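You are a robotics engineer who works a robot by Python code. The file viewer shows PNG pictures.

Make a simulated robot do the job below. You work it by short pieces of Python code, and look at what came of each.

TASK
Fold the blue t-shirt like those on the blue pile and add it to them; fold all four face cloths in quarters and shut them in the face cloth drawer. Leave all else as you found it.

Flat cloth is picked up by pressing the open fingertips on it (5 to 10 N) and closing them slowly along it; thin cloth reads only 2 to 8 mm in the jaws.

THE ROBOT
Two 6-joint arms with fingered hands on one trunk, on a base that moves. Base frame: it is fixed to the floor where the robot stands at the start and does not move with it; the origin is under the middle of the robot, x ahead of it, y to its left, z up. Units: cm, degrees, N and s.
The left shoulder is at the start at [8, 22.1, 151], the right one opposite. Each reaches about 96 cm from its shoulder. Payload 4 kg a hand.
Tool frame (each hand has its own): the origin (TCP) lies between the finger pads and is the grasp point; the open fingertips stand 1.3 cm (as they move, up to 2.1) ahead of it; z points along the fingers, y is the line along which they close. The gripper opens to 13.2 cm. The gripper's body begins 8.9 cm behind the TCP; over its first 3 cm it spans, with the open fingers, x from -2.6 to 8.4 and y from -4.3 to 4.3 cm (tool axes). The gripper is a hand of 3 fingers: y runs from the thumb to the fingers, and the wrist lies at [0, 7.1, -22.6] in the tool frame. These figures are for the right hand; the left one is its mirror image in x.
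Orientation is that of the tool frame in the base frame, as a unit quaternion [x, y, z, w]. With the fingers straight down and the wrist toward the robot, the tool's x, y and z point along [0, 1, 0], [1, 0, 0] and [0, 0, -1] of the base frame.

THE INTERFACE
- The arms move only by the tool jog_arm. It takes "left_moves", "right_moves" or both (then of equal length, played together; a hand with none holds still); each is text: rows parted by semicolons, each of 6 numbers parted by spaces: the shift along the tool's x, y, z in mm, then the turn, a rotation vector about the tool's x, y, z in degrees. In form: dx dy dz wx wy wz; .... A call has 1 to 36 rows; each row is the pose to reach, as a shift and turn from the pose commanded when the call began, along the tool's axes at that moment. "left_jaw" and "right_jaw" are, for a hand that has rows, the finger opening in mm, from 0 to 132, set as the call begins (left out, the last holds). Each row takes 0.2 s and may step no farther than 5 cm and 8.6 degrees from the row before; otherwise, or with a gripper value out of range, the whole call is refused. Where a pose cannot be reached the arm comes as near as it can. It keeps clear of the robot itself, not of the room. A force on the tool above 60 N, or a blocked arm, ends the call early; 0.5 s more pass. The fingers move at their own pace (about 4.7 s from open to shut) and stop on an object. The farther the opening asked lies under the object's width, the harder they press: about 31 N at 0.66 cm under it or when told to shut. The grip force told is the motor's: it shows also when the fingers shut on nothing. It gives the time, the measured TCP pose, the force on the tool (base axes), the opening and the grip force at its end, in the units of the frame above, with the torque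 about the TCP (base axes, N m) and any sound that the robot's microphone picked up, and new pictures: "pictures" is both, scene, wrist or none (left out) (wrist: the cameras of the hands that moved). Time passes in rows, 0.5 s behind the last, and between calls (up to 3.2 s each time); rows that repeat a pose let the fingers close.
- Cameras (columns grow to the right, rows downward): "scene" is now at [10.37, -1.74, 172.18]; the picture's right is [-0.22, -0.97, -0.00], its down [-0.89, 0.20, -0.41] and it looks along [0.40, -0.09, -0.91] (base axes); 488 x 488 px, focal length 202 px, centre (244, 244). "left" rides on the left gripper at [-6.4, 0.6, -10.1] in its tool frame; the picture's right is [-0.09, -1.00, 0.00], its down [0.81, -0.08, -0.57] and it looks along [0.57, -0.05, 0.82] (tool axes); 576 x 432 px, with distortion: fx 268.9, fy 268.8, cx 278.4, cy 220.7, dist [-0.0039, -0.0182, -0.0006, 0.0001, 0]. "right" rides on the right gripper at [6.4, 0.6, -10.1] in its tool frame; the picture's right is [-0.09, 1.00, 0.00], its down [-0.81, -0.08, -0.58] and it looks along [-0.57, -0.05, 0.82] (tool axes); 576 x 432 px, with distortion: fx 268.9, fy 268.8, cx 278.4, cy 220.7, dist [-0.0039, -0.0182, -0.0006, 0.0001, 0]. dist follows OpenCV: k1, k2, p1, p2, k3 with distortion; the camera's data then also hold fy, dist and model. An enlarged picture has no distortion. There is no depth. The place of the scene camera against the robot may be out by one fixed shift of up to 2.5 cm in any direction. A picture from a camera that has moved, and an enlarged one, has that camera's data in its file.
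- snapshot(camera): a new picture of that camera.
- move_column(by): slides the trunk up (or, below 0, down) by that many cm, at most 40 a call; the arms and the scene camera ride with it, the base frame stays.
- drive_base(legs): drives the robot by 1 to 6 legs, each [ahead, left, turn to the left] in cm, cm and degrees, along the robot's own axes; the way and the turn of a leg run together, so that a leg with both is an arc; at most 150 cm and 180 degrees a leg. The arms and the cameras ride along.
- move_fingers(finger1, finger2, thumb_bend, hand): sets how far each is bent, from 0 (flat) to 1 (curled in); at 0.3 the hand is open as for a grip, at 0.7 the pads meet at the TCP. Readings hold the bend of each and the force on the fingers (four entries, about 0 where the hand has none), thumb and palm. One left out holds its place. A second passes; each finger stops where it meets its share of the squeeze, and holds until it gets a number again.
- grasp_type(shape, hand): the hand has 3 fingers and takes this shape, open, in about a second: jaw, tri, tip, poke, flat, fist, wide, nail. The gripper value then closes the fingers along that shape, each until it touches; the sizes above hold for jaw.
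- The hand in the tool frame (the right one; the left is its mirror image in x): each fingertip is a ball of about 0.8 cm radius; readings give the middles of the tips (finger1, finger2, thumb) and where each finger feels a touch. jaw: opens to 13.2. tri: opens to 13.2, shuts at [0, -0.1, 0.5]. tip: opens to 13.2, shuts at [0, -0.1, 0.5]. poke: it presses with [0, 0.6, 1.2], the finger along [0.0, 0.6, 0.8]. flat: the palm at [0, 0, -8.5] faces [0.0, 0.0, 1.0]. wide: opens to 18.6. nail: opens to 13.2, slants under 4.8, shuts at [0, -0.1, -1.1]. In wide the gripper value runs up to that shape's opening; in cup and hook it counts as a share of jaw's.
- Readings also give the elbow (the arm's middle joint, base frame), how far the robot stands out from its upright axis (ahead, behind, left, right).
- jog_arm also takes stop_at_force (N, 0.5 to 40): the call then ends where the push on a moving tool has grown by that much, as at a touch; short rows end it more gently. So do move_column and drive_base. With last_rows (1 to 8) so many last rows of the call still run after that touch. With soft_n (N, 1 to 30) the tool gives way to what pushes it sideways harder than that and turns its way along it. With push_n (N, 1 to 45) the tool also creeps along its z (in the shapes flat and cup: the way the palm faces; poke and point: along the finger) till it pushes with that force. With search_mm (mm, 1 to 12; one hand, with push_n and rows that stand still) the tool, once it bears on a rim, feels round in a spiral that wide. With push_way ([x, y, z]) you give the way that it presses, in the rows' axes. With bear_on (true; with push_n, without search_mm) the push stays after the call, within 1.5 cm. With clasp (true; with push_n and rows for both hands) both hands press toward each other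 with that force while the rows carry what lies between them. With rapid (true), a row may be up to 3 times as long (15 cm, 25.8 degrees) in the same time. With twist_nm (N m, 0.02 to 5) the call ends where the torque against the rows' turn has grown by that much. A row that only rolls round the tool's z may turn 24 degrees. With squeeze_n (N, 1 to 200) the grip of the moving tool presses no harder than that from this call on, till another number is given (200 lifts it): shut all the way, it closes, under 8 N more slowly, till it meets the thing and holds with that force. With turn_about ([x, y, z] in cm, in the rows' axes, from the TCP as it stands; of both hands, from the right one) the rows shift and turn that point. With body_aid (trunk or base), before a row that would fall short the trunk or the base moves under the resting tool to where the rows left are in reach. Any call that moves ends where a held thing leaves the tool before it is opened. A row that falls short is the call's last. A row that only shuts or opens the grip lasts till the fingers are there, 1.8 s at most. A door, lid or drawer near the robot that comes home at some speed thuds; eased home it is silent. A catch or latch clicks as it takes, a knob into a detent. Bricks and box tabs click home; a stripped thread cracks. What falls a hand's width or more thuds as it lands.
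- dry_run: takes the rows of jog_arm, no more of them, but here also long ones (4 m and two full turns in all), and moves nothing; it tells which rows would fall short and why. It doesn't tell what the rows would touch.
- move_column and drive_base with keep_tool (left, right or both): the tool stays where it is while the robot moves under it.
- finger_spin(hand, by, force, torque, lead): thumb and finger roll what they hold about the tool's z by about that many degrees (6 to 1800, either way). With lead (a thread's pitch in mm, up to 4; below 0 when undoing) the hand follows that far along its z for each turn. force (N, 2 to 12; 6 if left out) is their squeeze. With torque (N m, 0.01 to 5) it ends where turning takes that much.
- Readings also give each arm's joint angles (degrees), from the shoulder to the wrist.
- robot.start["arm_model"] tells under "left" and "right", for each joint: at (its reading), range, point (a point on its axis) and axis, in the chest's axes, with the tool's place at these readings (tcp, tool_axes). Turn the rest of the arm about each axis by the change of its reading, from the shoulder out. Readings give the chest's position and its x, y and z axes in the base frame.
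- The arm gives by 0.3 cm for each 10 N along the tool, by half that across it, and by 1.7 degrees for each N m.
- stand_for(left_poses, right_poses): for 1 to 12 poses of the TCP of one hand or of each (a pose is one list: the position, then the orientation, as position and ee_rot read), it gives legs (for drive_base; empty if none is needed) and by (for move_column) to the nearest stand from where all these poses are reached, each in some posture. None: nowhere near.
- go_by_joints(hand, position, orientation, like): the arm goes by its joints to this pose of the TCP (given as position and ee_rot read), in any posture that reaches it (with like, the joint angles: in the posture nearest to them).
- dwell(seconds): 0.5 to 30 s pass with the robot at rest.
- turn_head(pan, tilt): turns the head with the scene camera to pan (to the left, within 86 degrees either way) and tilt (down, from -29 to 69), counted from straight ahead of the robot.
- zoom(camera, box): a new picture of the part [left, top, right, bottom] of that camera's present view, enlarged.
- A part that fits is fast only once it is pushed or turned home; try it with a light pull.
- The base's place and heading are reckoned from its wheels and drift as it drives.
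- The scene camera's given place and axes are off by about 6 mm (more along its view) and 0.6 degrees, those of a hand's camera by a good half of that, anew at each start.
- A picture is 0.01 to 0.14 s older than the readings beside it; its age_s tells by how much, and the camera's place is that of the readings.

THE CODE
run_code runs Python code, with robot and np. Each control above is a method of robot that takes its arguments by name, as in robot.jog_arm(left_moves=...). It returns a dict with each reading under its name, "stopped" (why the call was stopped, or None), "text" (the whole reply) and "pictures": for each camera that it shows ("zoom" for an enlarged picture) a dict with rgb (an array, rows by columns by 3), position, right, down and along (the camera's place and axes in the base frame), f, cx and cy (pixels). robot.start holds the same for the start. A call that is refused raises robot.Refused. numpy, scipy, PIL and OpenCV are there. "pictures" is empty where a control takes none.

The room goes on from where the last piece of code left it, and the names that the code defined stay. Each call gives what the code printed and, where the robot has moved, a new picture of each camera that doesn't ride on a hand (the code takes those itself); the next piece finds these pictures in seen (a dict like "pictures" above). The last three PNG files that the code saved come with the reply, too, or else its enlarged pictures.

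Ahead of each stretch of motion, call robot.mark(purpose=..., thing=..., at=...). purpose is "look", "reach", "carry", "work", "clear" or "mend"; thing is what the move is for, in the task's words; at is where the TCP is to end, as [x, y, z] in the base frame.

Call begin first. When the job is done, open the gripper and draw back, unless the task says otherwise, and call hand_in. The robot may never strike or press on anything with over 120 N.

Request:
begin()

```text
The code runs in /workdir/runs/start0.
time_s: 0.0
left_position: [34.07, 0.67, 80.35]
left_ee_rot: [0.707, 0.707, 0.0, 0.0]
left_force: [0.0, 0.0, 0.0]
left_ft_torque: [0.0, 0.0, 0.0]
left_gripper_width: 13.2
left_grip_force: 0.0
left_shape: jaw
left_bend: [0.3, 0.3, 0.3]
left_finger forces: [0.0, 0.0, 0.0, 0.0, 0.1, 0.1]
left_fingertips: [[-1.2, 7.45, 0.56], [1.23, 7.4, 0.47], [0.04, -7.52, 0.44]]
left_joint angles: [-32.9, 4.3, 0.0, 73.5, 22.0, -111.4, 34.8]
left_elbow: [13.6, 18.5, 113.9]
right_position: [40.01, -35.26, 80.48]
right_ee_rot: [0.707, 0.707, 0.001, -0.001]
right_force: [0.0, 0.0, 0.0]
right_ft_torque: [0.0, 0.0, 0.0]
right_gripper_width: 13.2
right_grip_force: 0.0
right_shape: jaw
right_bend: [0.3, 0.3, 0.3]
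right_finger forces: [0.1, 0.1, 0.0, 0.1, 0.1, 0.0]
right_fingertips: [[1.19, 7.37, 0.51], [-1.21, 7.39, 0.5], [-0.02, -7.58, 0.46]]
right_joint angles: [18.7, 7.2, 0.0, 70.3, -13.1, -115.3, -20.2]
right_elbow: [16.0, -24.8, 114.3]
trunk travel left (down, up): [-76.2, 7.8]
robot x, y, heading: [0.17, 0.07, 0.3]
stands out: [53.0, 29.0, 32.0, 40.0]
chest position: [0.28, -0.11, 150.98]
chest axes: [[1.0, 0.0, -0.0018], [0.0, 1.0, 0.0007], [0.0018, -0.0007, 1.0]]
head pan, tilt: [-12.9, 65.8]
at 0 s; pictures: scene
```

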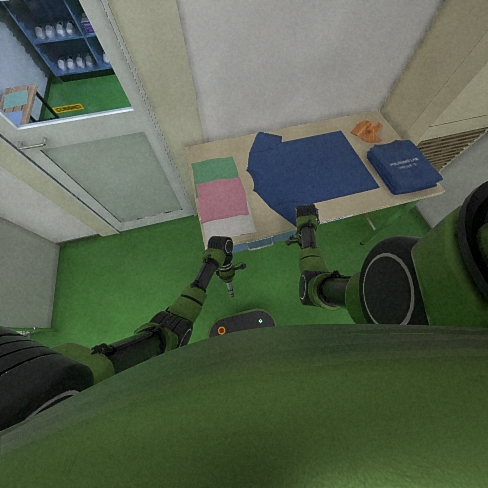

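```python
import numpy as np, json
from PIL import Image
print(robot.start.keys())
s=robot.start
print({k:v for k,v in s['pictures']['scene'].items() if k!='rgb'})
print(json.dumps(s['arm_model'],default=str))
z=robot.zoom(camera='scene',box=[170,90,450,290])
print({k:v for k,v in z['pictures']['zoom'].items() if k!='rgb'}, z['pictures']['zoom']['rgb'].shape)
z2=robot.zoom(camera='scene',box=[175,140,295,260])
z3=robot.zoom(camera='scene',box=[335,100,455,220])
```

```text
dict_keys(['stopped', 'text', 'time_s', 'left_position', 'left_ee_rot', 'left_force', 'left_ft_torque', 'left_gripper_width', 'left_grip_force', 'left_shape', 'left_bend', 'left_finger forces', 'left_fingertips', 'left_joint angles', 'left_elbow', 'right_position', 'right_ee_rot', 'right_force', 'right_ft_torque', 'right_gripper_width', 'right_grip_force', 'right_shape', 'right_bend', 'right_finger forces', 'right_fingertips', 'right_joint angles', 'right_elbow', 'trunk travel left (down, up)', 'robot x, y, heading', 'stands out', 'chest position', 'chest axes', 'head pan, tilt', 'pictures', 'arm_model'])
{'position': array([ 10.37,  -1.74, 172.18]), 'right': array([-2.227e-01, -9.749e-01, -3.000e-04]), 'down': array([-0.8899,  0.2034, -0.4082]), 'along': array([ 0.398 , -0.0906, -0.9129]), 'f': 201.7, 'cx': 244.0, 'cy': 244.0, 'age_s': 0.026}
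{"left": {"at": [-32.91, 4.34, 0.0, 73.54, 22.03, -111.41, 34.76], "range": [[-107.0, 107.0], [-66.0, 124.0], [0.0, 0.0], [2.0, 147.0], [-164.0, 164.0], [-115.0, 115.0], [-172.0, 172.0]], "point": [[7.71, 22.2, 10.37], [7.72, 22.19, 0.01], [8.46, 21.72, -11.2], [13.35, 18.57, -37.08], [21.67, 13.18, -43.07], [40.77, 0.83, -47.91], [36.29, 0.82, -53.29]], "axis": [[-0.0018, 0.0007, 1.0], [-0.5433, -0.8395, -0.0004], [0.0, 0.0, 0.0], [-0.5433, -0.8395, -0.0004], [-0.8212, 0.5314, 0.2082], [-0.4382, -0.8208, 0.3665], [0.6401, 0.0013, 0.7683]], "slides": [false, false, false, false, false, false, false], "tcp": [33.78, 0.79, -70.5], "tool_axes": [[0.0002, 1.0, -0.0019], [1.0, -0.0002, 0.0035], [0.0035, -0.0019, -1.0]]}, "right": {"at": [18.68, 7.19, 0.0, 70.34, -13.06, -115.29, -20.23], "range": [[-107.0, 107.0], [-66.0, 124.0], [0.0, 0.0], [2.0, 147.0], [-164.0, 164.0], [-115.0, 115.0], [-172.0, 172.0]], "point": [[7.71, -21.97, 10.4], [7.72, -21.97, 0.04], [9.08, -22.43, -11.11], [15.8, -24.71, -36.67], [25.16, -27.87, -42.72], [46.68, -35.15, -47.7], [42.21, -35.15, -53.08]], "axis": [[0.0018, -0.0007, -1.0], [-0.3202, -0.9473, 0.0001], [0.0, 0.0, 0.0], [-0.3202, -0.9473, 0.0001], [0.9254, -0.3128, -0.214], [-0.2661, -0.9383, 0.2209], [-0.6394, 0.0004, -0.7689]], "slides": [false, false, false, false, false, false, false], "tcp": [39.71, -35.14, -70.29], "tool_axes": [[0.0003, 1.0, 0.0002], [1.0, -0.0003, 0.0044], [0.0044, 0.0002, -1.0]]}}
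{'position': array([ 10.37,  -1.74, 172.18]), 'right': array([-2.227e-01, -9.749e-01, -3.000e-04]), 'down': array([-0.8899,  0.2034, -0.4082]), 'along': array([ 0.398 , -0.0906, -0.9129]), 'f': 351.5, 'cx': 129.0, 'cy': 338.1, 'age_s': 0.026} (488, 488, 3)
at 0 s; pictures: 002_zoom.png, 003_zoom.png, 004_zoom.png
```

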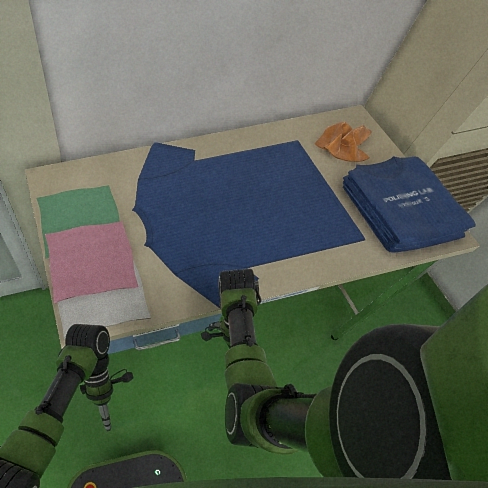

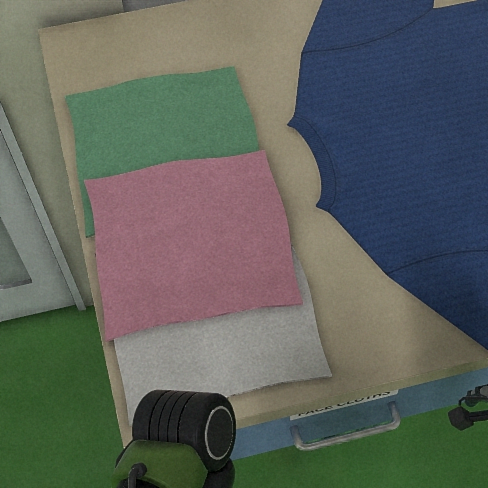

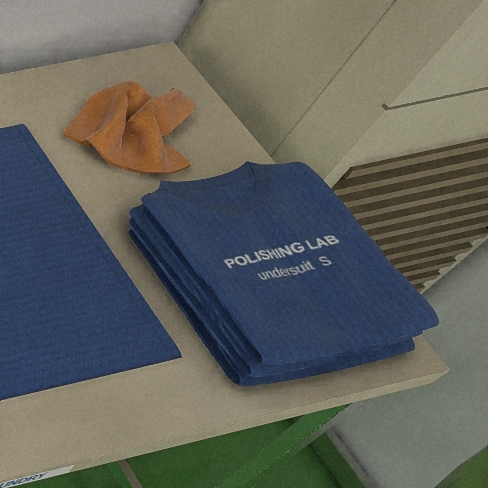

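```python
z=robot.zoom(camera='scene',box=[235,120,395,280])
z2=robot.zoom(camera='scene',box=[360,130,445,215])
z3=robot.zoom(camera='scene',box=[300,190,400,290])
```

```text
at 0 s; pictures: 005_zoom.png, 006_zoom.png, 007_zoom.png
```

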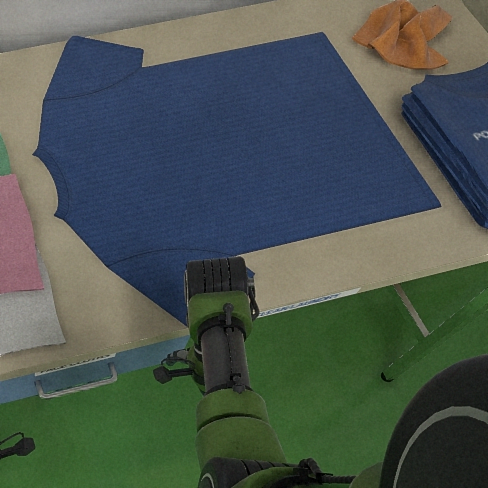

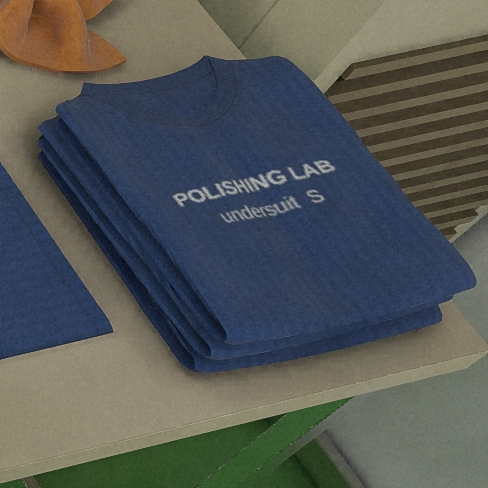

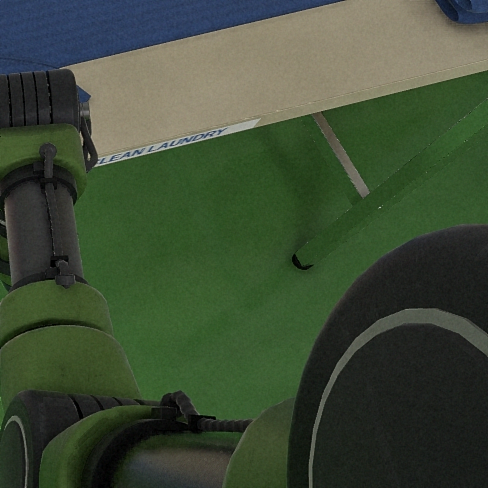

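```python
import os
def save(p,name,scale=1):
    im=Image.fromarray(np.asarray(p['rgb']).astype(np.uint8))
    if scale!=1: im=im.resize((int(im.width*scale),int(im.height*scale)),Image.LANCZOS)
    im.save(name)
l=robot.snapshot(camera='left'); r=robot.snapshot(camera='right')
print(l['pictures'].keys())
pl=l['pictures']['left']; pr=r['pictures']['right']
print({k:v for k,v in pl.items() if k!='rgb'})
print({k:v for k,v in pr.items() if k!='rgb'})
save(pl,'l.png',1.5); save(pr,'r.png',1.5)
```

```text
dict_keys(['left'])
{'position': array([34.71, -5.63, 90.41]), 'right': array([-9.958e-01, -9.170e-02, -6.000e-04]), 'down': array([-0.0753,  0.8151,  0.5744]), 'along': array([-0.0522,  0.572 , -0.8186]), 'f': 268.9, 'cx': 278.4, 'cy': 220.7, 'fy': 268.8, 'dist': array([-0.0039, -0.0182, -0.0006,  0.0001,  0.    ]), 'model': 'radial', 'age_s': 0.021}
{'position': array([ 40.56, -28.87,  90.6 ]), 'right': array([ 0.9956, -0.0939,  0.0016]), 'down': array([-0.0778, -0.8152,  0.574 ]), 'along': array([-0.0526, -0.5716, -0.8189]), 'f': 268.9, 'cx': 278.4, 'cy': 220.7, 'fy': 268.8, 'dist': array([-0.0039, -0.0182, -0.0006,  0.0001,  0.    ]), 'model': 'radial', 'age_s': 0.018}
at 0 s; pictures: l.png, r.png
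```

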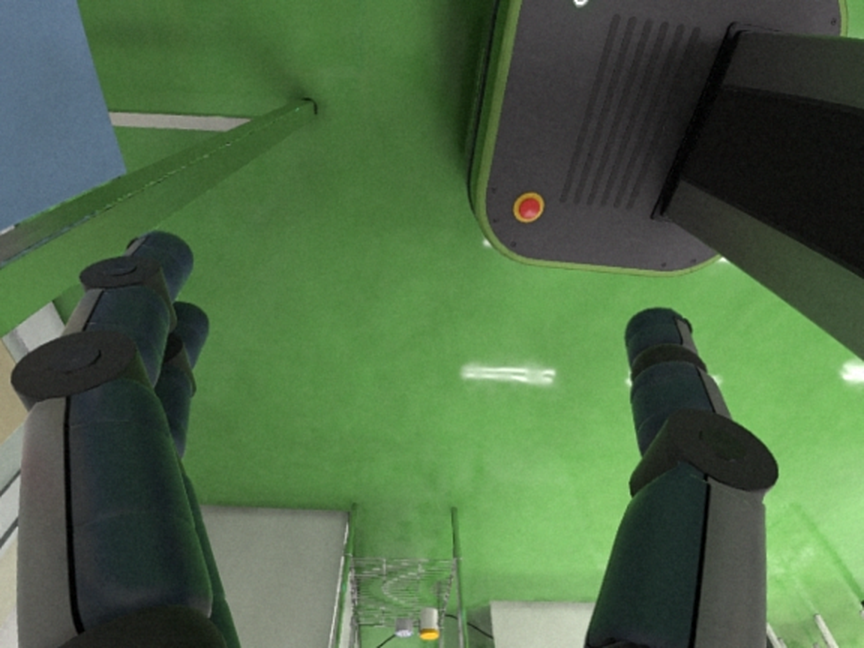

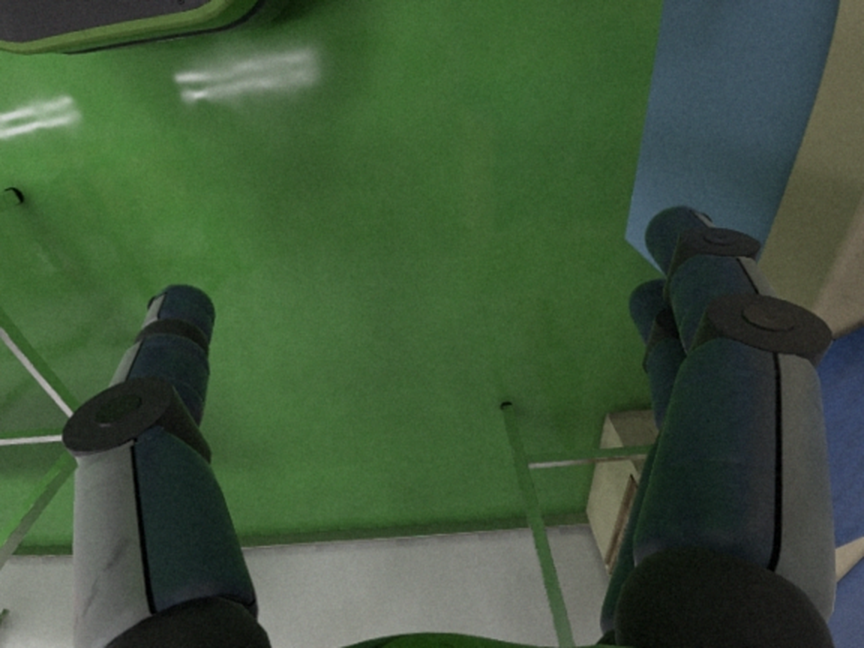

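```python
import cv2
from scipy.spatial.transform import Rotation as Rot
np.set_printoptions(precision=2,suppress=True)
def ray(p,u,v):
    if 'dist' in p and p.get('dist') is not None:
        K=np.array([[p['f'],0,p['cx']],[0,p.get('fy',p['f']),p['cy']],[0,0,1.]])
        x,y=cv2.undistortPoints(np.array([[[u,v]]],float),K,np.array(p['dist'],float))[0,0]
    else:
        x=(u-p['cx'])/p['f']; y=(v-p['cy'])/p['f']
    d=np.array(p['right'])*x+np.array(p['down'])*y+np.array(p['along'])
    return np.array(p['position'],float),d/np.linalg.norm(d)
def hit(p,u,v,z):
    o,d=ray(p,u,v); return o+d*(z-o[2])/d[2]
def hitx(p,u,v,x):
    o,d=ray(p,u,v); return o+d*(x-o[0])/d[0]
def proj(p,P):
    P=np.atleast_2d(np.array(P,float))-np.array(p['position'])
    x=P@np.array(p['right']);y=P@np.array(p['down']);zz=P@np.array(p['along'])
    x=x/zz;y=y/zz
    if 'dist' in p and p.get('dist') is not None:
        k1,k2,p1,p2,k3=p['dist']; r2=x*x+y*y; f=1+k1*r2+k2*r2*r2+k3*r2**3
        x,y=x*f+2*p1*x*y+p2*(r2+2*x*x), y*f+p1*(r2+2*y*y)+2*p2*x*y
    return np.stack([p['cx']+p['f']*x,p['cy']+p.get('fy',p['f'])*y],-1)
def tri(*obs):
    A=np.zeros((3,3));b=np.zeros(3);rs=[]
    for p,u,v in obs:
        o,d=ray(p,u,v);M=np.eye(3)-np.outer(d,d);A+=M;b+=M@o;rs.append((o,M))
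    X=np.linalg.solve(A,b); return X,[round(float(np.linalg.norm(M@(X-o))),2) for o,M in rs]
Z=robot.zoom(camera='scene',box=[170,90,450,290])['pictures']['zoom']
for zt in (75,80,85,90):
    print(zt,[hit(Z,*uv,zt)[:2] for uv in [(26,169),(62,347),(362,105),(477,243)]])
print(hit(z3['pictures']['zoom'],300,262,0), hit(pr,505/1.5,405/1.5,0))
print(tri((z3['pictures']['zoom'],300,262),(pr,505/1.5,405/1.5)))
a=robot.zoom(camera='right',box=[376,0,576,200])
b=robot.zoom(camera='right',box=[376,150,576,432])
c=robot.zoom(camera='left',box=[0,0,250,330])
```

```text
75 [array([131.28,  11.45]), array([54.36,  8.83]), array([ 137.52, -133.61]), array([  61.01, -136.21])]
80 [array([125.06,  10.77]), array([52.1 ,  8.28]), array([ 130.98, -126.83]), array([  58.4, -129.3])]
85 [array([118.84,  10.09]), array([49.84,  7.74]), array([ 124.44, -120.04]), array([  55.8 , -122.38])]
90 [array([112.62,   9.41]), array([47.57,  7.2 ]), array([ 117.9 , -113.26]), array([  53.19, -115.46])]
[  61.25 -126.07    0.  ] [  59.49 -123.08    0.  ]
(array([  61.62, -129.09,   -5.05]), [1.12, 1.12])
at 0 s; pictures: 011_zoom.png, 012_zoom.png, 013_zoom.png
```

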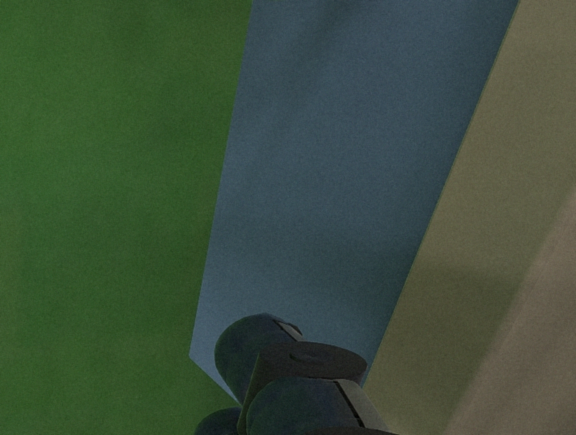

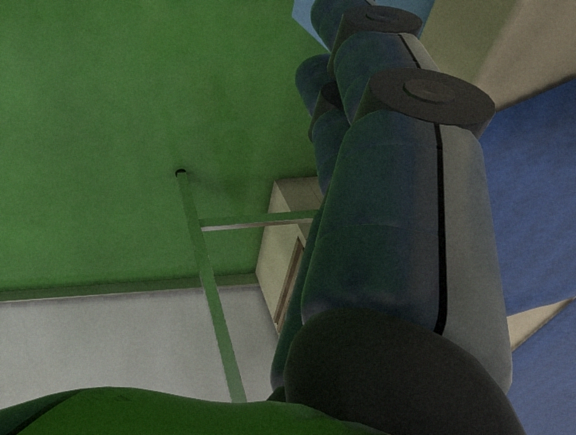

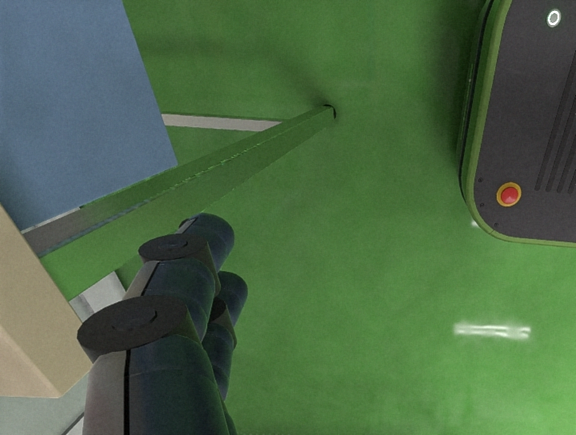

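```python
A=a['pictures']['zoom'];B=b['pictures']['zoom'];C=c['pictures']['zoom']
for zt in (80,82,84,85,86,88):
    print(zt,'scene edge',hit(Z,130,331,zt),hit(Z,477,243,zt),'right',hit(A,574,178,zt),hit(A,442,432,zt),'left',hit(C,57,397,zt),hit(C,0,300,zt))
for zt in (80,82,84,85,86,88):
    print(zt,'sleeve tip scene',hit(z['pictures']['zoom'],255,274,zt),'right',hit(B,574,298,zt),hit(B,574,60,zt))
```

```text
80 scene edge [ 52.69 -11.67  80.  ] [  58.4 -129.3   80. ] right [ 52.13 -30.89  80.  ] [ 52.31 -36.21  80.  ] left [51.22  9.37 80.  ] [50.28  3.36 80.  ]
82 scene edge [ 51.77 -11.46  82.  ] [  57.36 -126.53   82.  ] right [ 49.94 -30.51  82.  ] [ 50.09 -34.82  82.  ] left [48.05  6.49 82.  ] [47.29  1.63 82.  ]
84 scene edge [ 50.85 -11.24  84.  ] [  56.32 -123.76   84.  ] right [ 47.76 -30.13  84.  ] [ 47.88 -33.44  84.  ] left [44.88  3.61 84.  ] [44.3 -0.1 84. ]
85 scene edge [ 50.4  -11.13  85.  ] [  55.8  -122.38   85.  ] right [ 46.67 -29.94  85.  ] [ 46.77 -32.75  85.  ] left [43.29  2.17 85.  ] [42.8  -0.96 85.  ]
86 scene edge [ 49.94 -11.03  86.  ] [  55.27 -120.99   86.  ] right [ 45.58 -29.75  86.  ] [ 45.66 -32.05  86.  ] left [41.71  0.72 86.  ] [41.3  -1.82 86.  ]
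88 scene edge [ 49.02 -10.81  88.  ] [  54.23 -118.23   88.  ] right [ 43.4  -29.37  88.  ] [ 43.44 -30.67  88.  ] left [38.53 -2.16 88.  ] [38.31 -3.55 88.  ]
80 sleeve tip scene [ 61.32 -54.79  80.  ] right [ 64.37 -51.57  80.  ] [ 55.17 -36.05  80.  ]
82 sleeve tip scene [ 60.21 -53.64  82.  ] right [ 59.88 -47.29  82.  ] [ 52.41 -34.69  82.  ]
84 sleeve tip scene [ 59.11 -52.49  84.  ] right [ 55.38 -43.01  84.  ] [ 49.66 -33.34  84.  ]
85 sleeve tip scene [ 58.55 -51.91  85.  ] right [ 53.14 -40.86  85.  ] [ 48.28 -32.66  85.  ]
86 sleeve tip scene [ 58.   -51.34  86.  ] right [ 50.89 -38.72  86.  ] [ 46.9  -31.99  86.  ]
88 sleeve tip scene [ 56.89 -50.18  88.  ] right [ 46.4  -34.44  88.  ] [ 44.14 -30.63  88.  ]
at 0 s; pictures: none, as the robot has not moved
```

```python
from PIL import ImageDraw
ZT=79.5
def ortho(pics,xr,yr,z,res=8,name=None,grid=10):
    # image: up = +x, right = -y
    H=int((xr[1]-xr[0])*res);W=int((yr[1]-yr[0])*res)
    xs=xr[1]-(np.arange(H)+.5)/res; ys=yr[1]-(np.arange(W)+.5)/res
    X,Y=np.meshgrid(xs,ys,indexing='ij')
    P=np.stack([X.ravel(),Y.ravel(),np.full(X.size,z)],-1)
    out=np.zeros((H,W,3),np.float32);wt=np.zeros((H,W),np.float32)
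    for p in pics:
        uv=proj(p,P).reshape(H,W,2).astype(np.float32)
        dep=((P-np.array(p['position']))@np.array(p['along'])).reshape(H,W)
        h,w=p['rgb'].shape[:2]
        m=np.minimum(np.minimum(uv[...,0],w-1-uv[...,0]),np.minimum(uv[...,1],h-1-uv[...,1])).clip(0,20)*(dep>0)
        im=cv2.remap(np.asarray(p['rgb']).astype(np.float32),uv[...,0],uv[...,1],cv2.INTER_LINEAR)
        out+=im*m[...,None];wt+=m
    out=(out/np.maximum(wt,1e-6)[...,None]).clip(0,255).astype(np.uint8)
    if name:
        im=Image.fromarray(out);d=ImageDraw.Draw(im,'RGBA')
        if grid:
            for x in np.arange(np.ceil(xr[0]/grid)*grid,xr[1],grid):
                v=(xr[1]-x)*res;d.line([(0,v),(W,v)],fill=(255,255,0,70));d.text((2,v),'%g'%x,fill=(255,255,0,255))
            for y in np.arange(np.ceil(yr[0]/grid)*grid,yr[1],grid):
                u=(yr[1]-y)*res;d.line([(u,0),(u,H)],fill=(255,255,0,70));d.text((u+2,2),'%g'%y,fill=(255,255,0,255))
        im.save(name)
    return out
def tiles(xr,yr,z,size=100,base=None):
    base=base or robot.snapshot(camera='scene')['pictures']['scene']
    uv=proj(base,[[x,y,z] for x in xr for y in yr])
    u0,v0=np.maximum(uv.min(0),0);u1,v1=np.minimum(uv.max(0),488)
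    nu=max(1,int(np.ceil((u1-u0-4)/(size-8))));nv=max(1,int(np.ceil((v1-v0-4)/(size-8))))
    out=[]
    for i in range(nu):
        for j in range(nv):
            uu=min(max(0,u0-2+i*(size-8)),488-size);vv=min(max(0,v0-2+j*(size-8)),488-size)
            out.append(robot.zoom(camera='scene',box=[int(uu),int(vv),int(uu)+size,int(vv)+size])['pictures']['zoom'])
    return out
T0=tiles((45,135),(-140,20),ZT)
print(len(T0))
ortho(T0,(45,135),(-140,20),ZT,res=8,name='o.png');
```

```text
8
at 0 s; pictures: o.png
```

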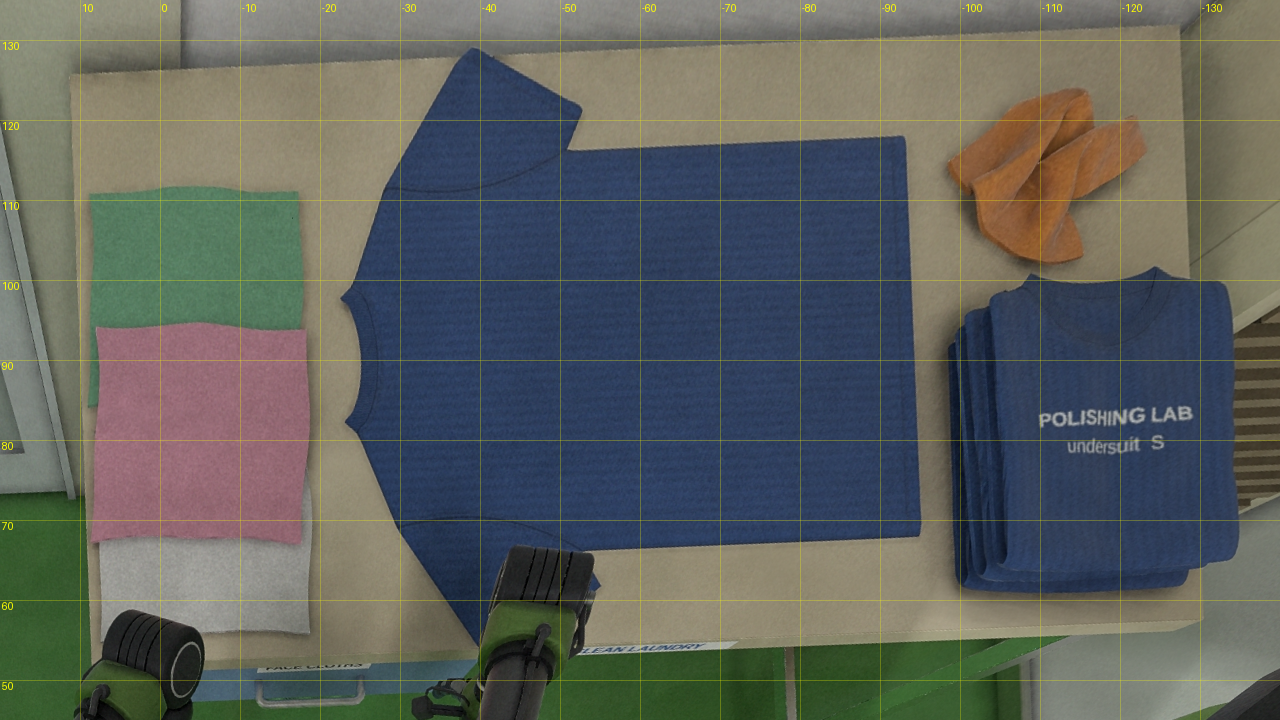

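```python
import time
S0=robot.start['pictures']['scene']
X,e=tri((S0,221.5,330),(pl,529/1.5,208/1.5));print('estop',X,e)
for nm,uv in dict(front=(480,130),frontleft=(490,235),left=(600,268),colFL=(655,216),colFR=(730,28)).items():
    print(nm,hit(pl,uv[0]/1.5,uv[1]/1.5,X[2]-2))
# column's front-left edge going up
o,d=ray(pl,864/1.5,360/1.5);print(o,d)
o,d=ray(pl,864/1.5,40/1.5);print(o,d)
AM=robot.start['arm_model']
def rotm(ax,ang):
    ax=np.array(ax,float);n=np.linalg.norm(ax)
    if n<1e-6: return np.eye(3)
    return Rot.from_rotvec(ax/n*np.radians(ang)).as_matrix()
def fk(hand,q):
    m=AM[hand];R=np.eye(3);t=np.zeros(3);pts=[];axs=[]
    for i in range(7):
        p=np.array(m['point'][i]);pts.append(R@p+t);axs.append(R@np.array(m['axis'][i]))
        Ri=rotm(m['axis'][i],q[i]-m['at'][i])
        t=t+R@(p-Ri@p);R=R@Ri
    return R@np.array(m['tcp'])+t,R@np.array(m['tool_axes']).T,np.array(pts),np.array(axs)
for h in ('left','right'):
    p,R,pts,axs=fk(h,[0,0,0,90,0,0,0]);print(h,p,'\n',R,'\n',pts,'\n',axs)
d=robot.zoom(camera='scene',box=[225,215,295,285])
d2=robot.zoom(camera='scene',box=[340,105,400,165])
```

```text
estop [16.17 12.17 30.24] [0.25, 0.25]
front [25.21  2.85 28.24]
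frontleft [20.85 17.88 28.24]
left [ 1.09 21.94 28.24]
colFL [-4.45 12.35 28.24]
colFR [ -4.14 -12.19  28.24]
[34.71 -5.63 90.41] [-0.79  0.35 -0.51]
[34.71 -5.63 90.41] [-0.68 -0.1  -0.72]
left [ 67.6   22.17 -32.08] 
 [[ 0.   -0.64  0.76]
 [ 1.    0.    0.  ]
 [-0.    0.76  0.64]] 
 [[  7.71  22.2   10.37]
 [  7.72  22.19   0.01]
 [  7.75  22.18 -11.23]
 [ 11.59  22.16 -37.48]
 [ 22.54  22.16 -41.26]
 [ 45.79  22.16 -41.21]
 [ 52.79  22.16 -41.2 ]] 
 [[-0.  0.  1.]
 [ 0. -1.  0.]
 [ 0.  0.  0.]
 [ 0. -1.  0.]
 [-1.  0. -0.]
 [-0. -1.  0.]
 [-1. -0. -0.]]
right [ 67.6  -21.99 -32.06] 
 [[-0.   -0.64  0.76]
 [ 1.    0.    0.  ]
 [-0.    0.76  0.64]] 
 [[  7.71 -21.97  10.4 ]
 [  7.72 -21.97   0.04]
 [  7.75 -21.98 -11.2 ]
 [ 11.58 -22.   -37.45]
 [ 22.54 -22.   -41.23]
 [ 45.79 -22.   -41.19]
 [ 52.79 -22.01 -41.17]] 
 [[ 0. -0. -1.]
 [ 0. -1.  0.]
 [ 0.  0.  0.]
 [ 0. -1.  0.]
 [ 1.  0.  0.]
 [ 0. -1.  0.]
 [ 1.  0.  0.]]
at 0 s; pictures: 023_zoom.png, 024_zoom.png
```

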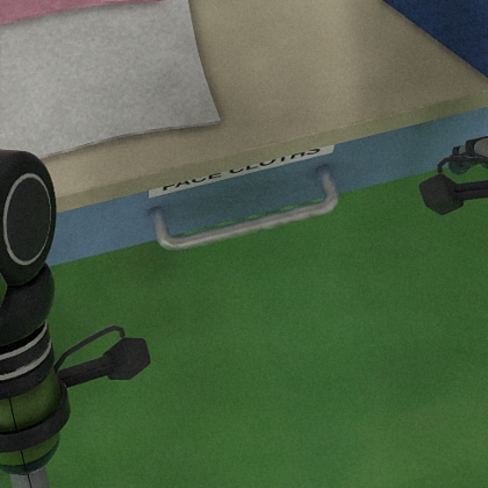

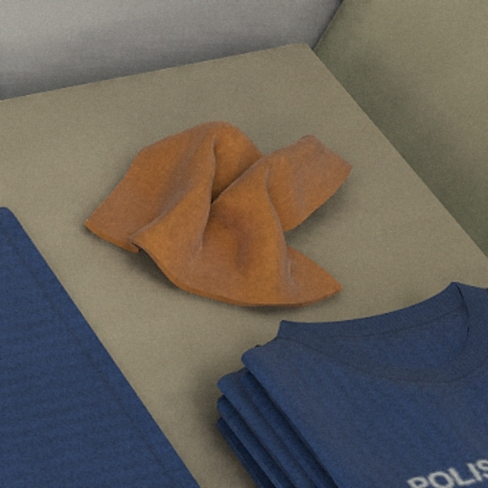

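```python
JI=[0,1,3,4,5,6]
def _rod(a,th):
    K=np.array([[0,-a[2],a[1]],[a[2],0,-a[0]],[-a[1],a[0],0]])
    return np.eye(3)+np.sin(th)*K+(1-np.cos(th))*K@K
_M={h:dict(P=np.array(AM[h]['point']),A=np.array([np.array(a)/max(np.linalg.norm(a),1e-9) for a in AM[h]['axis']]),at=np.array(AM[h]['at']),
           tcp=np.array(AM[h]['tcp']),R=Rot.from_matrix(np.array(AM[h]['tool_axes']).T).as_matrix(),lo=np.array(AM[h]['range'])[:,0],hi=np.array(AM[h]['range'])[:,1]) for h in ('left','right')}
def fk(hand,q):
    m=_M[hand];R=np.eye(3);t=np.zeros(3);pts=np.zeros((7,3));axs=np.zeros((7,3))
    for i in range(7):
        p=m['P'][i];pts[i]=R@p+t;axs[i]=R@m['A'][i]
        if i==2: continue
        Ri=_rod(m['A'][i],np.radians(q[i]-m['at'][i]))
        t=t+R@(p-Ri@p);R=R@Ri
    return R@m['tcp']+t,R@m['R'],pts,axs
def Rz(a): return _rod(np.array([0,0,1.]),np.radians(a))
def ik(hand,p,R,q0,it=60):
    m=_M[hand];q=np.array(q0,float)
    for k in range(it):
        pc,Rc,pts,axs=fk(hand,q)
        ep=p-pc;er=cv2.Rodrigues(R@Rc.T)[0].ravel()
        if np.linalg.norm(ep)<0.03 and np.linalg.norm(er)<0.002: break
        J=np.zeros((6,6))
        for c,i in enumerate(JI):
            J[:3,c]=np.cross(axs[i],pc-pts[i]);J[3:,c]=axs[i]*25
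        e=np.r_[ep,er*25]
        dq=np.degrees(J.T@np.linalg.solve(J@J.T+2.0*np.eye(6),e))
        s=np.abs(dq).max()
        if s>20:dq*=20/s
        q[JI]+=dq;q=np.clip(q,m['lo'],m['hi'])
    return q,np.linalg.norm(ep),np.degrees(np.linalg.norm(er))
def ori(yaw,lean=(0,0)):
    # yaw: direction thumb->fingers; lean: (deg) the way in which the fingers point away from straight down, base x and y
    y=np.array([np.cos(np.radians(yaw)),np.sin(np.radians(yaw)),0]);z=np.array([0,0,-1.]);R=np.stack([np.cross(y,z),y,z],1)
    l=np.array([lean[0],lean[1],0.]);a=np.linalg.norm(l)
    if a>1e-6: R=_rod(np.cross(z,l/a),np.radians(a))@R
    return R
def tochest(stand,p,R):
    x,y,hd,zc=stand;Q=Rz(hd).T
    return Q@(np.array(p,float)-np.array([x,y,zc])),Q@R
def seedq(hand,pc,Rc):
    sh=_M[hand]['P'][1];w=pc+Rc@np.array([0,7.1,-22.6]);az=np.degrees(np.arctan2(w[1]-sh[1],w[0]-sh[0]))
    return az if hand=='left' else -az
def iks(hand,stand,p,R):
    pc,Rc=tochest(stand,p,R);a=seedq(hand,pc,Rc);best=None
    for j7 in (0,-80,80,-150,150):
        for j5 in (0,):
            q,e,er=ik(hand,pc,Rc,[a,20,0,60,j5,-70,j7])
            sc=e+er*.3+(5 if q[5]>0 else 0)
            if best is None or sc<best[0]-0.05:best=(sc,q,e,er)
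    return best[1:]
def margin(hand,q):
    m=_M[hand];return min(min(q[i]-m['lo'][i],m['hi'][i]-q[i]) for i in JI)
def report(hand,stand,poses,q0=None,pr=True):
    out=[];q=q0
    for p,R in poses:
        if q is None:q,e,er=iks(hand,stand,p,R)
        else:
            pc,Rc=tochest(stand,p,R);q,e,er=ik(hand,pc,Rc,q)
        pts=fk(hand,q)[2]@Rz(stand[2]).T+np.array([stand[0],stand[1],stand[3]])
        out.append((q.copy(),e,er,pts))
        if pr:print(hand[0],np.round(p),'q',np.round(q[JI]),'err %.1f %.1f'%(e,er),'elb',np.round(pts[3]),'wr',np.round(pts[5]))
    return out
zt=81
for st in [(30,-68,2.4,140),(36,-68,2.4,135)]:
  for yaw in (0,60,90,120,150):
    print('stand',st,'yaw',yaw)
    for p in [(57,-44,zt),(97,-42,zt),(123,-42,zt)]:
        report('left',st,[(np.array(p),ori(-yaw))])
```

```text
stand (30, -68, 2.4, 140) yaw 0
l [ 57 -44  81] q [   1.  -17.  118.   -3. -115.   -5.] err 10.8 26.3 elb [ 30. -46. 103.] wr [ 64. -44. 106.]
l [ 97 -42  81] q [   1.   60.    2.   -2. -101.   -3.] err 4.0 2.0 elb [ 71. -44. 125.] wr [100. -42. 106.]
l [123 -42  81] q [  -0.   55.   26.   -1. -108.   -1.] err 23.0 12.9 elb [ 70. -44. 122.] wr [103. -43. 113.]
stand (30, -68, 2.4, 140) yaw 60
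l [ 57 -44  81] q [ -13.  -22.  118.  -34. -115.  -60.] err 2.0 5.1 elb [ 27. -44. 104.] wr [ 61. -50. 104.]
l [ 97 -42  81] q [ -5.  59.   2. -33. -85. -48.] err 1.4 0.8 elb [ 71. -47. 124.] wr [ 99. -48. 104.]
l [123 -42  81] q [ -4.  54.  27. -28. -91. -56.] err 20.6 12.1 elb [ 69. -46. 121.] wr [103. -47. 112.]
stand (30, -68, 2.4, 140) yaw 90
l [ 57 -44  81] q [ -18.  -27.  121.  -40. -103.  -81.] err 0.0 0.0 elb [ 24. -42. 105.] wr [ 57. -51. 104.]
l [ 97 -42  81] q [ -6.  41.  37. -40. -83. -80.] err 0.0 0.0 elb [ 64. -47. 114.] wr [ 97. -49. 104.]
l [123 -42  81] q [ -5.  55.  24. -34. -74. -80.] err 18.9 10.7 elb [ 70. -47. 122.] wr [102. -48. 111.]
stand (30, -68, 2.4, 140) yaw 120
l [ 57 -44  81] q [ -18.  -33.  124.  -39.  -82. -102.] err 0.0 0.0 elb [ 20. -41. 106.] wr [ 53. -50. 104.]
l [ 97 -42  81] q [  -5.   32.   54.  -38.  -69. -109.] err 0.0 0.0 elb [ 60. -47. 110.] wr [ 93. -48. 104.]
l [123 -42  81] q [  -4.   51.   28.  -33.  -54. -108.] err 15.8 10.9 elb [ 68. -46. 120.] wr [101. -47. 110.]
stand (30, -68, 2.4, 140) yaw 150
l [ 57 -44  81] q [ -11.  -38.  127.  -28.  -59. -134.] err 0.0 0.0 elb [ 17. -43. 108.] wr [ 51. -48. 104.]
l [ 97 -42  81] q [  -2.   26.   63.  -23.  -55. -142.] err 0.0 0.0 elb [ 57. -46. 108.] wr [ 91. -46. 104.]
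l [123 -42  81] q [  -2.   63.    2.  -22.  -27. -139.] err 15.0 10.1 elb [ 72. -46. 127.] wr [102. -46. 109.]
stand (36, -68, 2.4, 135) yaw 0
l [ 57 -44  81] q [   1.  -25.  136.   -4. -115.   -6.] err 14.5 35.4 elb [ 30. -46.  99.] wr [ 64. -44. 108.]
l [ 97 -42  81] q [   1.   41.   47.   -3. -115.   -4.] err 5.3 12.8 elb [ 70. -44. 109.] wr [104. -42. 104.]
l [123 -42  81] q [  -0.   59.   22.   -1. -113.   -2.] err 17.4 8.8 elb [ 77. -44. 119.] wr [110. -43. 110.]
stand (36, -68, 2.4, 135) yaw 60
l [ 57 -44  81] q [ -18.  -31.  132.  -34. -115.  -60.] err 4.6 11.9 elb [ 27. -41. 101.] wr [ 61. -50. 104.]
l [ 97 -42  81] q [  -5.   33.   60.  -36. -113.  -66.] err 0.0 0.0 elb [ 66. -47. 106.] wr [101. -48. 104.]
l [123 -42  81] q [ -4.  57.  25. -29. -96. -57.] err 14.6 8.4 elb [ 76. -46. 118.] wr [110. -47. 109.]
stand (36, -68, 2.4, 135) yaw 90
l [ 57 -44  81] q [ -24.  -36.  134.  -40. -110.  -79.] err 0.0 0.0 elb [ 25. -39. 103.] wr [ 57. -51. 104.]
l [ 97 -42  81] q [ -6.  26.  71. -40. -98. -92.] err 0.0 0.0 elb [ 63. -47. 103.] wr [ 97. -49. 104.]
l [123 -42  81] q [ -5.  53.  30. -38. -76. -81.] err 10.7 9.5 elb [ 75. -47. 115.] wr [108. -48. 108.]
stand (36, -68, 2.4, 135) yaw 120
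l [ 57 -44  81] q [-26. -43. 137. -40. -89. -98.] err 0.0 0.0 elb [ 22. -37. 105.] wr [ 53. -50. 104.]
l [ 97 -42  81] q [  -5.   20.   80.  -35.  -81. -118.] err 0.0 0.0 elb [ 59. -46. 101.] wr [ 93. -48. 104.]
l [123 -42  81] q [  -4.   55.   24.  -35.  -59. -108.] err 9.7 6.6 elb [ 76. -47. 117.] wr [109. -48. 107.]
stand (36, -68, 2.4, 135) yaw 150
l [ 57 -44  81] q [ -16.  -49.  139.  -30.  -62. -128.] err 0.0 0.0 elb [ 18. -39. 108.] wr [ 51. -48. 104.]
l [ 97 -42  81] q [  -2.   16.   87.  -20.  -68. -148.] err 0.0 0.0 elb [ 57. -46. 100.] wr [ 91. -46. 104.]
l [123 -42  81] q [  -2.   55.   24.  -21.  -42. -142.] err 7.8 5.6 elb [ 76. -46. 117.] wr [109. -46. 106.]
at 0 s; pictures: none, as the robot has not moved
```

```python
zt=81
for st in [(18,-67,2.4,140),(18,-67,2.4,145)]:
    print(st)
    report('left',st,[(np.array(p),ori(165,l)) for p,l in [((58,-41,zt),(0,0)),((48,-41,zt+3),(0,0)),((66,-41,zt+18),(0,0)),((86,-40,zt+2),(-20,0))]])
    report('right',st,[(np.array(p),ori(-160,l)) for p,l in [((71,-92,zt),(0,0)),((61,-92,zt+3),(0,0)),((69,-92,zt+9),(0,0)),((78,-92,zt+2),(-20,0))]])
for st in [(35,-67,2.4,135),(35,-67,2.4,130)]:
    print(st)
    report('left',st,[(np.array(p),ori(160,l)) for p,l in [((114,-41,zt),(0,0)),((95,-41,zt+18),(0,0)),((76,-42,zt+2),(20,0))]])
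    report('right',st,[(np.array(p),ori(-160,l)) for p,l in [((105,-90,zt),(0,0)),((97,-90,zt+9),(0,0)),((88,-91,zt+2),(20,0))]])
```

```text
(18, -67, 2.4, 140)
l [ 58 -41  81] q [  9. -17. 114.  19. -62. 150.] err 0.0 0.0 elb [ 17. -46. 103.] wr [ 51. -39. 104.]
l [ 48 -41  84] q [ 16. -33. 129.  23. -63. 143.] err 0.0 0.0 elb [  8. -50. 106.] wr [ 41. -39. 107.]
l [ 66 -41  99] q [  6.   3. 126.  15. -92. 162.] err 0.0 0.0 elb [ 31. -44. 103.] wr [ 59. -39. 122.]
l [ 86 -40  83] q [  3.  47.  30.  13. -60. 156.] err 0.0 0.0 elb [ 55. -41. 117.] wr [ 87. -38. 107.]
r [ 71 -92  81] q [ 11.  -0.  98.  20. -63. 148.] err 0.0 0.0 elb [ 30. -89. 103.] wr [ 64. -94. 104.]
r [ 61 -92  84] q [ 14. -15. 117.  21. -68. 147.] err 0.0 0.0 elb [ 21. -87. 103.] wr [ 54. -94. 107.]
r [ 69 -92  90] q [ 12.  -1. 114.  19. -78. 153.] err 0.0 0.0 elb [ 30. -89. 102.] wr [ 62. -94. 113.]
r [ 78 -92  83] q [  9.  24.  71.  15. -78. 155.] err 0.0 0.0 elb [ 45. -91. 107.] wr [ 79. -94. 106.]
(18, -67, 2.4, 145)
l [ 58 -41  81] q [  9. -17. 106.  21. -54. 146.] err 0.0 0.0 elb [ 18. -46. 108.] wr [ 51. -39. 104.]
l [ 48 -41  84] q [ 16. -32. 121.  25. -56. 139.] err 0.0 0.0 elb [  9. -50. 111.] wr [ 41. -39. 107.]
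l [ 66 -41  99] q [  6.  -1. 121.  15. -83. 159.] err 0.0 0.0 elb [ 28. -44. 107.] wr [ 59. -39. 122.]
l [ 86 -40  83] q [  3.  57.   2.  16. -42. 151.] err 1.6 0.9 elb [ 58. -41. 128.] wr [ 86. -38. 107.]
r [ 71 -92  81] q [ 11.   0.  89.  22. -55. 144.] err 0.0 0.1 elb [ 31. -89. 108.] wr [ 64. -94. 104.]
r [ 61 -92  84] q [ 14. -15. 109.  23. -61. 143.] err 0.0 0.0 elb [ 21. -87. 108.] wr [ 54. -94. 107.]
r [ 69 -92  90] q [ 12.  -3. 107.  19. -70. 150.] err 0.0 0.0 elb [ 29. -89. 107.] wr [ 62. -94. 113.]
r [ 78 -92  83] q [  9.  25.  61.  16. -70. 153.] err 0.0 0.0 elb [ 46. -91. 113.] wr [ 79. -94. 106.]
(35, -67, 2.4, 135)
l [114 -41  81] q [  3.  56.  18.  25. -39. 140.] err 0.8 0.7 elb [ 75. -42. 117.] wr [106. -39. 104.]
l [ 95 -41  99] q [  5.  24. 107.  17. -94. 160.] err 0.0 0.0 elb [ 60. -42. 102.] wr [ 88. -39. 122.]
l [ 76 -42  83] q [ 11. -27. 127.  33. -49. 134.] err 0.0 0.0 elb [ 29. -48. 100.] wr [ 62. -40. 102.]
r [105 -90  81] q [  6.  27.  70.  17. -60. 152.] err 0.0 0.0 elb [ 64. -90. 103.] wr [ 98. -92. 104.]
r [ 97 -90  90] q [  7.  17. 100.  16. -80. 158.] err 0.0 0.0 elb [ 58. -90. 100.] wr [ 90. -92. 113.]
r [ 88 -91  83] q [ 11. -11. 115.  27. -50. 142.] err 0.0 0.1 elb [ 40. -88.  98.] wr [ 74. -93. 102.]
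(35, -67, 2.4, 130)
l [114 -41  81] q [  3.  52.  33.  21. -50. 146.] err 0.0 0.0 elb [ 74. -42. 110.] wr [107. -39. 104.]
l [ 95 -41  99] q [   5.   28.  109.   17. -101.  162.] err 0.0 0.0 elb [ 63. -42.  99.] wr [ 88. -39. 122.]
l [ 76 -42  83] q [ 11. -26. 134.  29. -57. 139.] err 0.0 0.0 elb [ 29. -48.  95.] wr [ 62. -40. 102.]
r [105 -90  81] q [  6.  28.  77.  16. -68. 155.] err 0.0 0.0 elb [ 64. -90.  99.] wr [ 98. -92. 104.]
r [ 97 -90  90] q [  7.  20. 104.  16. -87. 160.] err 0.0 0.0 elb [ 60. -90.  96.] wr [ 90. -92. 113.]
r [ 88 -91  83] q [ 11.  -9. 122.  24. -58. 146.] err 0.0 0.0 elb [ 41. -88.  92.] wr [ 74. -93. 102.]
at 0 s; pictures: none, as the robot has not moved
```

```python
from scipy.interpolate import PchipInterpolator, CubicSpline
from scipy.spatial.transform import Slerp
LAST={k:v for k,v in robot.start.items()}
def upd(r):
    for k,v in r.items():
        if k not in('pictures',): LAST[k]=v
    return r
def cur(h):
    return np.array(LAST[h+'_position'],float),Rot.from_quat(LAST[h+'_ee_rot']).as_matrix()
def stand():
    x,y,hd=LAST['robot x, y, heading'];c=LAST['chest position'];return (c[0],c[1],hd,c[2])
def yawof(R): return np.degrees(np.arctan2(R[1,1],R[0,1]))
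def rows(h,poses):
    p0,R0=cur(h);out=[]
    for p,R in poses:
        d=R0.T@(np.array(p)-p0)*10;w=np.degrees(Rot.from_matrix(R0.T@R).as_rotvec())
        out.append(' '.join('%.2f'%v for v in np.r_[d,w]))
    return '; '.join(out)
def curve(h,wps,ts=None):
    # wps: list of (p,R) after the present pose; returns f(t)
    p0,R0=cur(h);P=np.array([p0]+[w[0] for w in wps],float);Rs=[R0]+[w[1] for w in wps]
    if ts is None:
        d=[max(np.linalg.norm(P[i+1]-P[i]),np.degrees(Rot.from_matrix(Rs[i].T@Rs[i+1]).magnitude())*0.5,1e-3) for i in range(len(wps))]
        ts=np.r_[0,np.cumsum(d)]/np.sum(d)
    else: ts=np.r_[0,ts]
    fp=PchipInterpolator(ts,P,axis=0);sl=Slerp(ts,Rot.from_matrix(np.array(Rs)))
    return lambda t:(fp(min(max(t,0),1)),sl(min(max(t,0),1)).as_matrix())
def ease(n):
    v=np.minimum(1,np.minimum((np.arange(n)+1)/2.5,(n-np.arange(n))/2.5));return np.cumsum(v)/v.sum()
def sample(fs,step=4.0,rot=8.0,nmin=1):
    for n in range(nmin,200):
        ts=np.r_[0,ease(n)];ok=True;res={}
        for h,f in fs.items():
            ps=[f(t) for t in ts];res[h]=ps[1:]
            for a,b in zip(ps[:-1],ps[1:]):
                if np.linalg.norm(a[0]-b[0])>step or np.degrees(Rot.from_matrix(a[1].T@b[1]).magnitude())>rot: ok=False;break
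            if not ok:break
        if ok:return res
def brief(r):
    s='t=%.1f stopped=%s'%(r.get('time_s',0),r.get('stopped'))
    for h in('left','right'):
        if h+'_position' in r:
            s+='\n %s p=%s yaw=%.0f F=%s w=%s g=%s q=%s'%(h[0],np.array(r[h+'_position']),yawof(cur(h)[1]),r[h+'_force'],r[h+'_gripper_width'],r[h+'_grip_force'],[round(v) for i,v in enumerate(r[h+'_joint angles']) if i!=2])
    s+='\n base %s chest z %s'%(r.get('robot x, y, heading'),r.get('chest position',[0,0,0])[2])
    t=r.get('text','')
    ex=[l for l in t.split('\n') if l and not any(l.startswith(k) for k in('time_s','left_','right_','trunk travel','robot x','stands out','chest ','head pan'))]
    if ex:s+='\n '+' | '.join(ex)
    print(s)
def check(ps):
    for h,poses in ps.items():
        o=report(h,stand(),poses,q0=np.array(LAST[h+'_joint angles']),pr=False)
        print(h,'n',len(poses),'max err %.1f cm %.1f deg'%(max(a[1] for a in o),max(a[2] for a in o)),'min margin %.0f'%min(margin(h,a[0]) for a in o),'min elbow z %.0f'%min(a[3][3][2] for a in o),'end q',np.round(o[-1][0][JI]))
def dry(ps):
    n=len(next(iter(ps.values())));k=max(1,int(np.ceil(n/36)))
    r=robot.dry_run(**{h+'_moves':rows(h,p[::-1][::k][::-1]) for h,p in ps.items()});print('dry:',r['text'][:900]);return r
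def play(ps,quiet=False,**kw):
    n=len(next(iter(ps.values())));k=int(np.ceil(n/36));m=int(np.ceil(n/k))
    for i in range(0,n,m):
        r=upd(robot.jog_arm(**{h+'_moves':rows(h,p[i:i+m]) for h,p in ps.items()},**kw))
        if r['stopped']:break
    if not quiet: brief(r)
    return r
def plan(left=None,right=None,ts=None,step=4.0,rot=8.0,nmin=1):
    fs={}
    if left is not None: fs['left']=left if callable(left) else curve('left',left,ts)
    if right is not None: fs['right']=right if callable(right) else curve('right',right,ts)
    return sample(fs,step,rot,nmin)
V=lambda *a:np.array(a,float)
ps=plan(left=[(V(35,6,88),ori(40)),(V(38,17,99),ori(105)),(V(40.5,24.3,103),ori(160))],
        right=[(V(39,-34,88),ori(-40)),(V(45,-30,99),ori(-105)),(V(51,-27.2,103),ori(-160))],ts=[.25,.66,1],rot=8.4)
check(ps);dry(ps);
```

```text
left n 21 max err 0.0 cm 0.1 deg min margin 3 min elbow z 113 end q [ 10. -15. 131.  19. -81. 153.]
right n 21 max err 6.5 cm 16.2 deg min margin 0 min elbow z 114 end q [ 12.   1. 115.  20. -82. 152.]
dry: right hand would fall short: row 1, 2, 3, 4, 5, 6, 7, 8, 9, 10, 11, 12, 13, 14, 15, 16, 17, 18, 19, 20, 21 (row 1: joint 5 at its end (1 is at the shoulder); short by 0.7 cm and 3.0 degrees; another posture of the arm reaches the last pose; with body_aid the robot looks for a place from which the rows are in reach)
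left fingertips at the last pose, as now bent (base frame): [[33.9, 28.0, 102.5], [33.0, 25.8, 102.5], [47.5, 21.8, 102.6]]
right fingertips at the last pose, as now bent (base frame): [[44.3, -30.8, 102.6], [43.5, -28.5, 102.6], [57.9, -24.5, 102.7]]
at 0 s; pictures: scene
```

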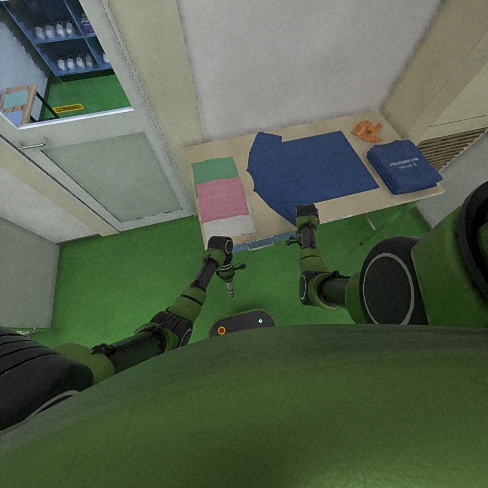

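```python
def fkw(h,q,st=None):
    st=st or stand();p,R,pts,_=fk(h,q);Q=Rz(st[2]);o=V(st[0],st[1],st[3]);return Q@p+o,Q@R,pts@Q.T+o
def jcurve(h,p,R,via=None,q1=None):
    q0=np.array(LAST[h+'_joint angles'],float)
    if q1 is None:
        q1,e,er=iks(h,stand(),p,R);assert e<0.3 and er<1,(e,er)
    p0,R0=cur(h);a0,A0,_=fkw(h,q0);a1,A1,_=fkw(h,q1)
    e0=p0-a0;e1=p-a1;r0=Rot.from_matrix(R0@A0.T).as_rotvec();r1=Rot.from_matrix(R@A1.T).as_rotvec()
    def f(t):
        a,A,_=fkw(h,q0+(q1-q0)*t)
        return a+e0*(1-t)+e1*t+(via(t) if via else 0),Rot.from_rotvec(r0*(1-t)+r1*t).as_matrix()@A
    return f
ps=plan(left=jcurve('left',V(40.5,24.3,103),ori(160)),right=jcurve('right',V(51,-27.2,103),ori(-160)),rot=8.4)
for a,b in zip(ps['left'][::2],ps['right'][::2]):print(a[0],a[1][:,2],round(yawof(a[1])),b[0],b[1][:,2],round(yawof(b[1])))
check(ps);dry(ps);
```

```text
[34.7   1.19 80.59] [ 0.02  0.01 -1.  ] 3 [ 40.68 -35.65  80.72] [ 0.03 -0.03 -1.  ] -2
[37.25  3.7  81.86] [ 0.09  0.09 -0.99] 15 [ 43.41 -37.3   82.14] [ 0.12 -0.18 -0.98] -13
[39.44  6.7  83.55] [ 0.13  0.17 -0.98] 29 [ 45.8  -38.87  84.24] [ 0.18 -0.32 -0.93] -26
[40.95  9.76 85.44] [ 0.13  0.24 -0.96] 44 [ 47.48 -40.    86.63] [ 0.19 -0.44 -0.87] -40
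[41.83 12.72 87.47] [ 0.11  0.3  -0.95] 60 [ 48.49 -40.59  89.07] [ 0.17 -0.53 -0.83] -56
[42.17 15.46 89.58] [ 0.07  0.33 -0.94] 76 [ 48.98 -40.51  91.38] [ 0.12 -0.58 -0.81] -76
[42.1  17.87 91.75] [ 0.02  0.33 -0.94] 92 [ 49.16 -39.71  93.47] [ 0.05 -0.58 -0.81] -95
[41.78 19.89 93.97] [-0.03  0.3  -0.95] 108 [ 49.24 -38.16  95.36] [-0.01 -0.53 -0.85] -113
[41.35 21.52 96.27] [-0.06  0.24 -0.97] 123 [ 49.42 -35.88  97.17] [-0.05 -0.43 -0.9 ] -128
[40.93 22.8  98.7 ] [-0.06  0.16 -0.99] 138 [ 49.83 -32.95  99.09] [-0.06 -0.29 -0.95] -141
[ 40.62  23.8  101.31] [-0.03  0.06 -1.  ] 152 [ 50.49 -29.47 101.36] [-0.03 -0.12 -0.99] -153
[ 40.5  24.3 103. ] [-0. -0. -1.] 160 [ 51.  -27.2 103. ] [ 0. -0. -1.] -160
left n 23 max err 0.0 cm 0.1 deg min margin 4 min elbow z 113 end q [ 10. -15. 131.  19. -81. 153.]
right n 23 max err 0.0 cm 0.1 deg min margin 1 min elbow z 114 end q [ 12.   1. 115.  20. -82. 152.]
dry: every row is in reach
left fingertips at the last pose, as now bent (base frame): [[33.9, 28.0, 102.5], [33.0, 25.8, 102.5], [47.5, 21.8, 102.6]]
right fingertips at the last pose, as now bent (base frame): [[44.3, -30.8, 102.6], [43.5, -28.5, 102.6], [57.9, -24.5, 102.7]]
at 0 s; pictures: scene
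```

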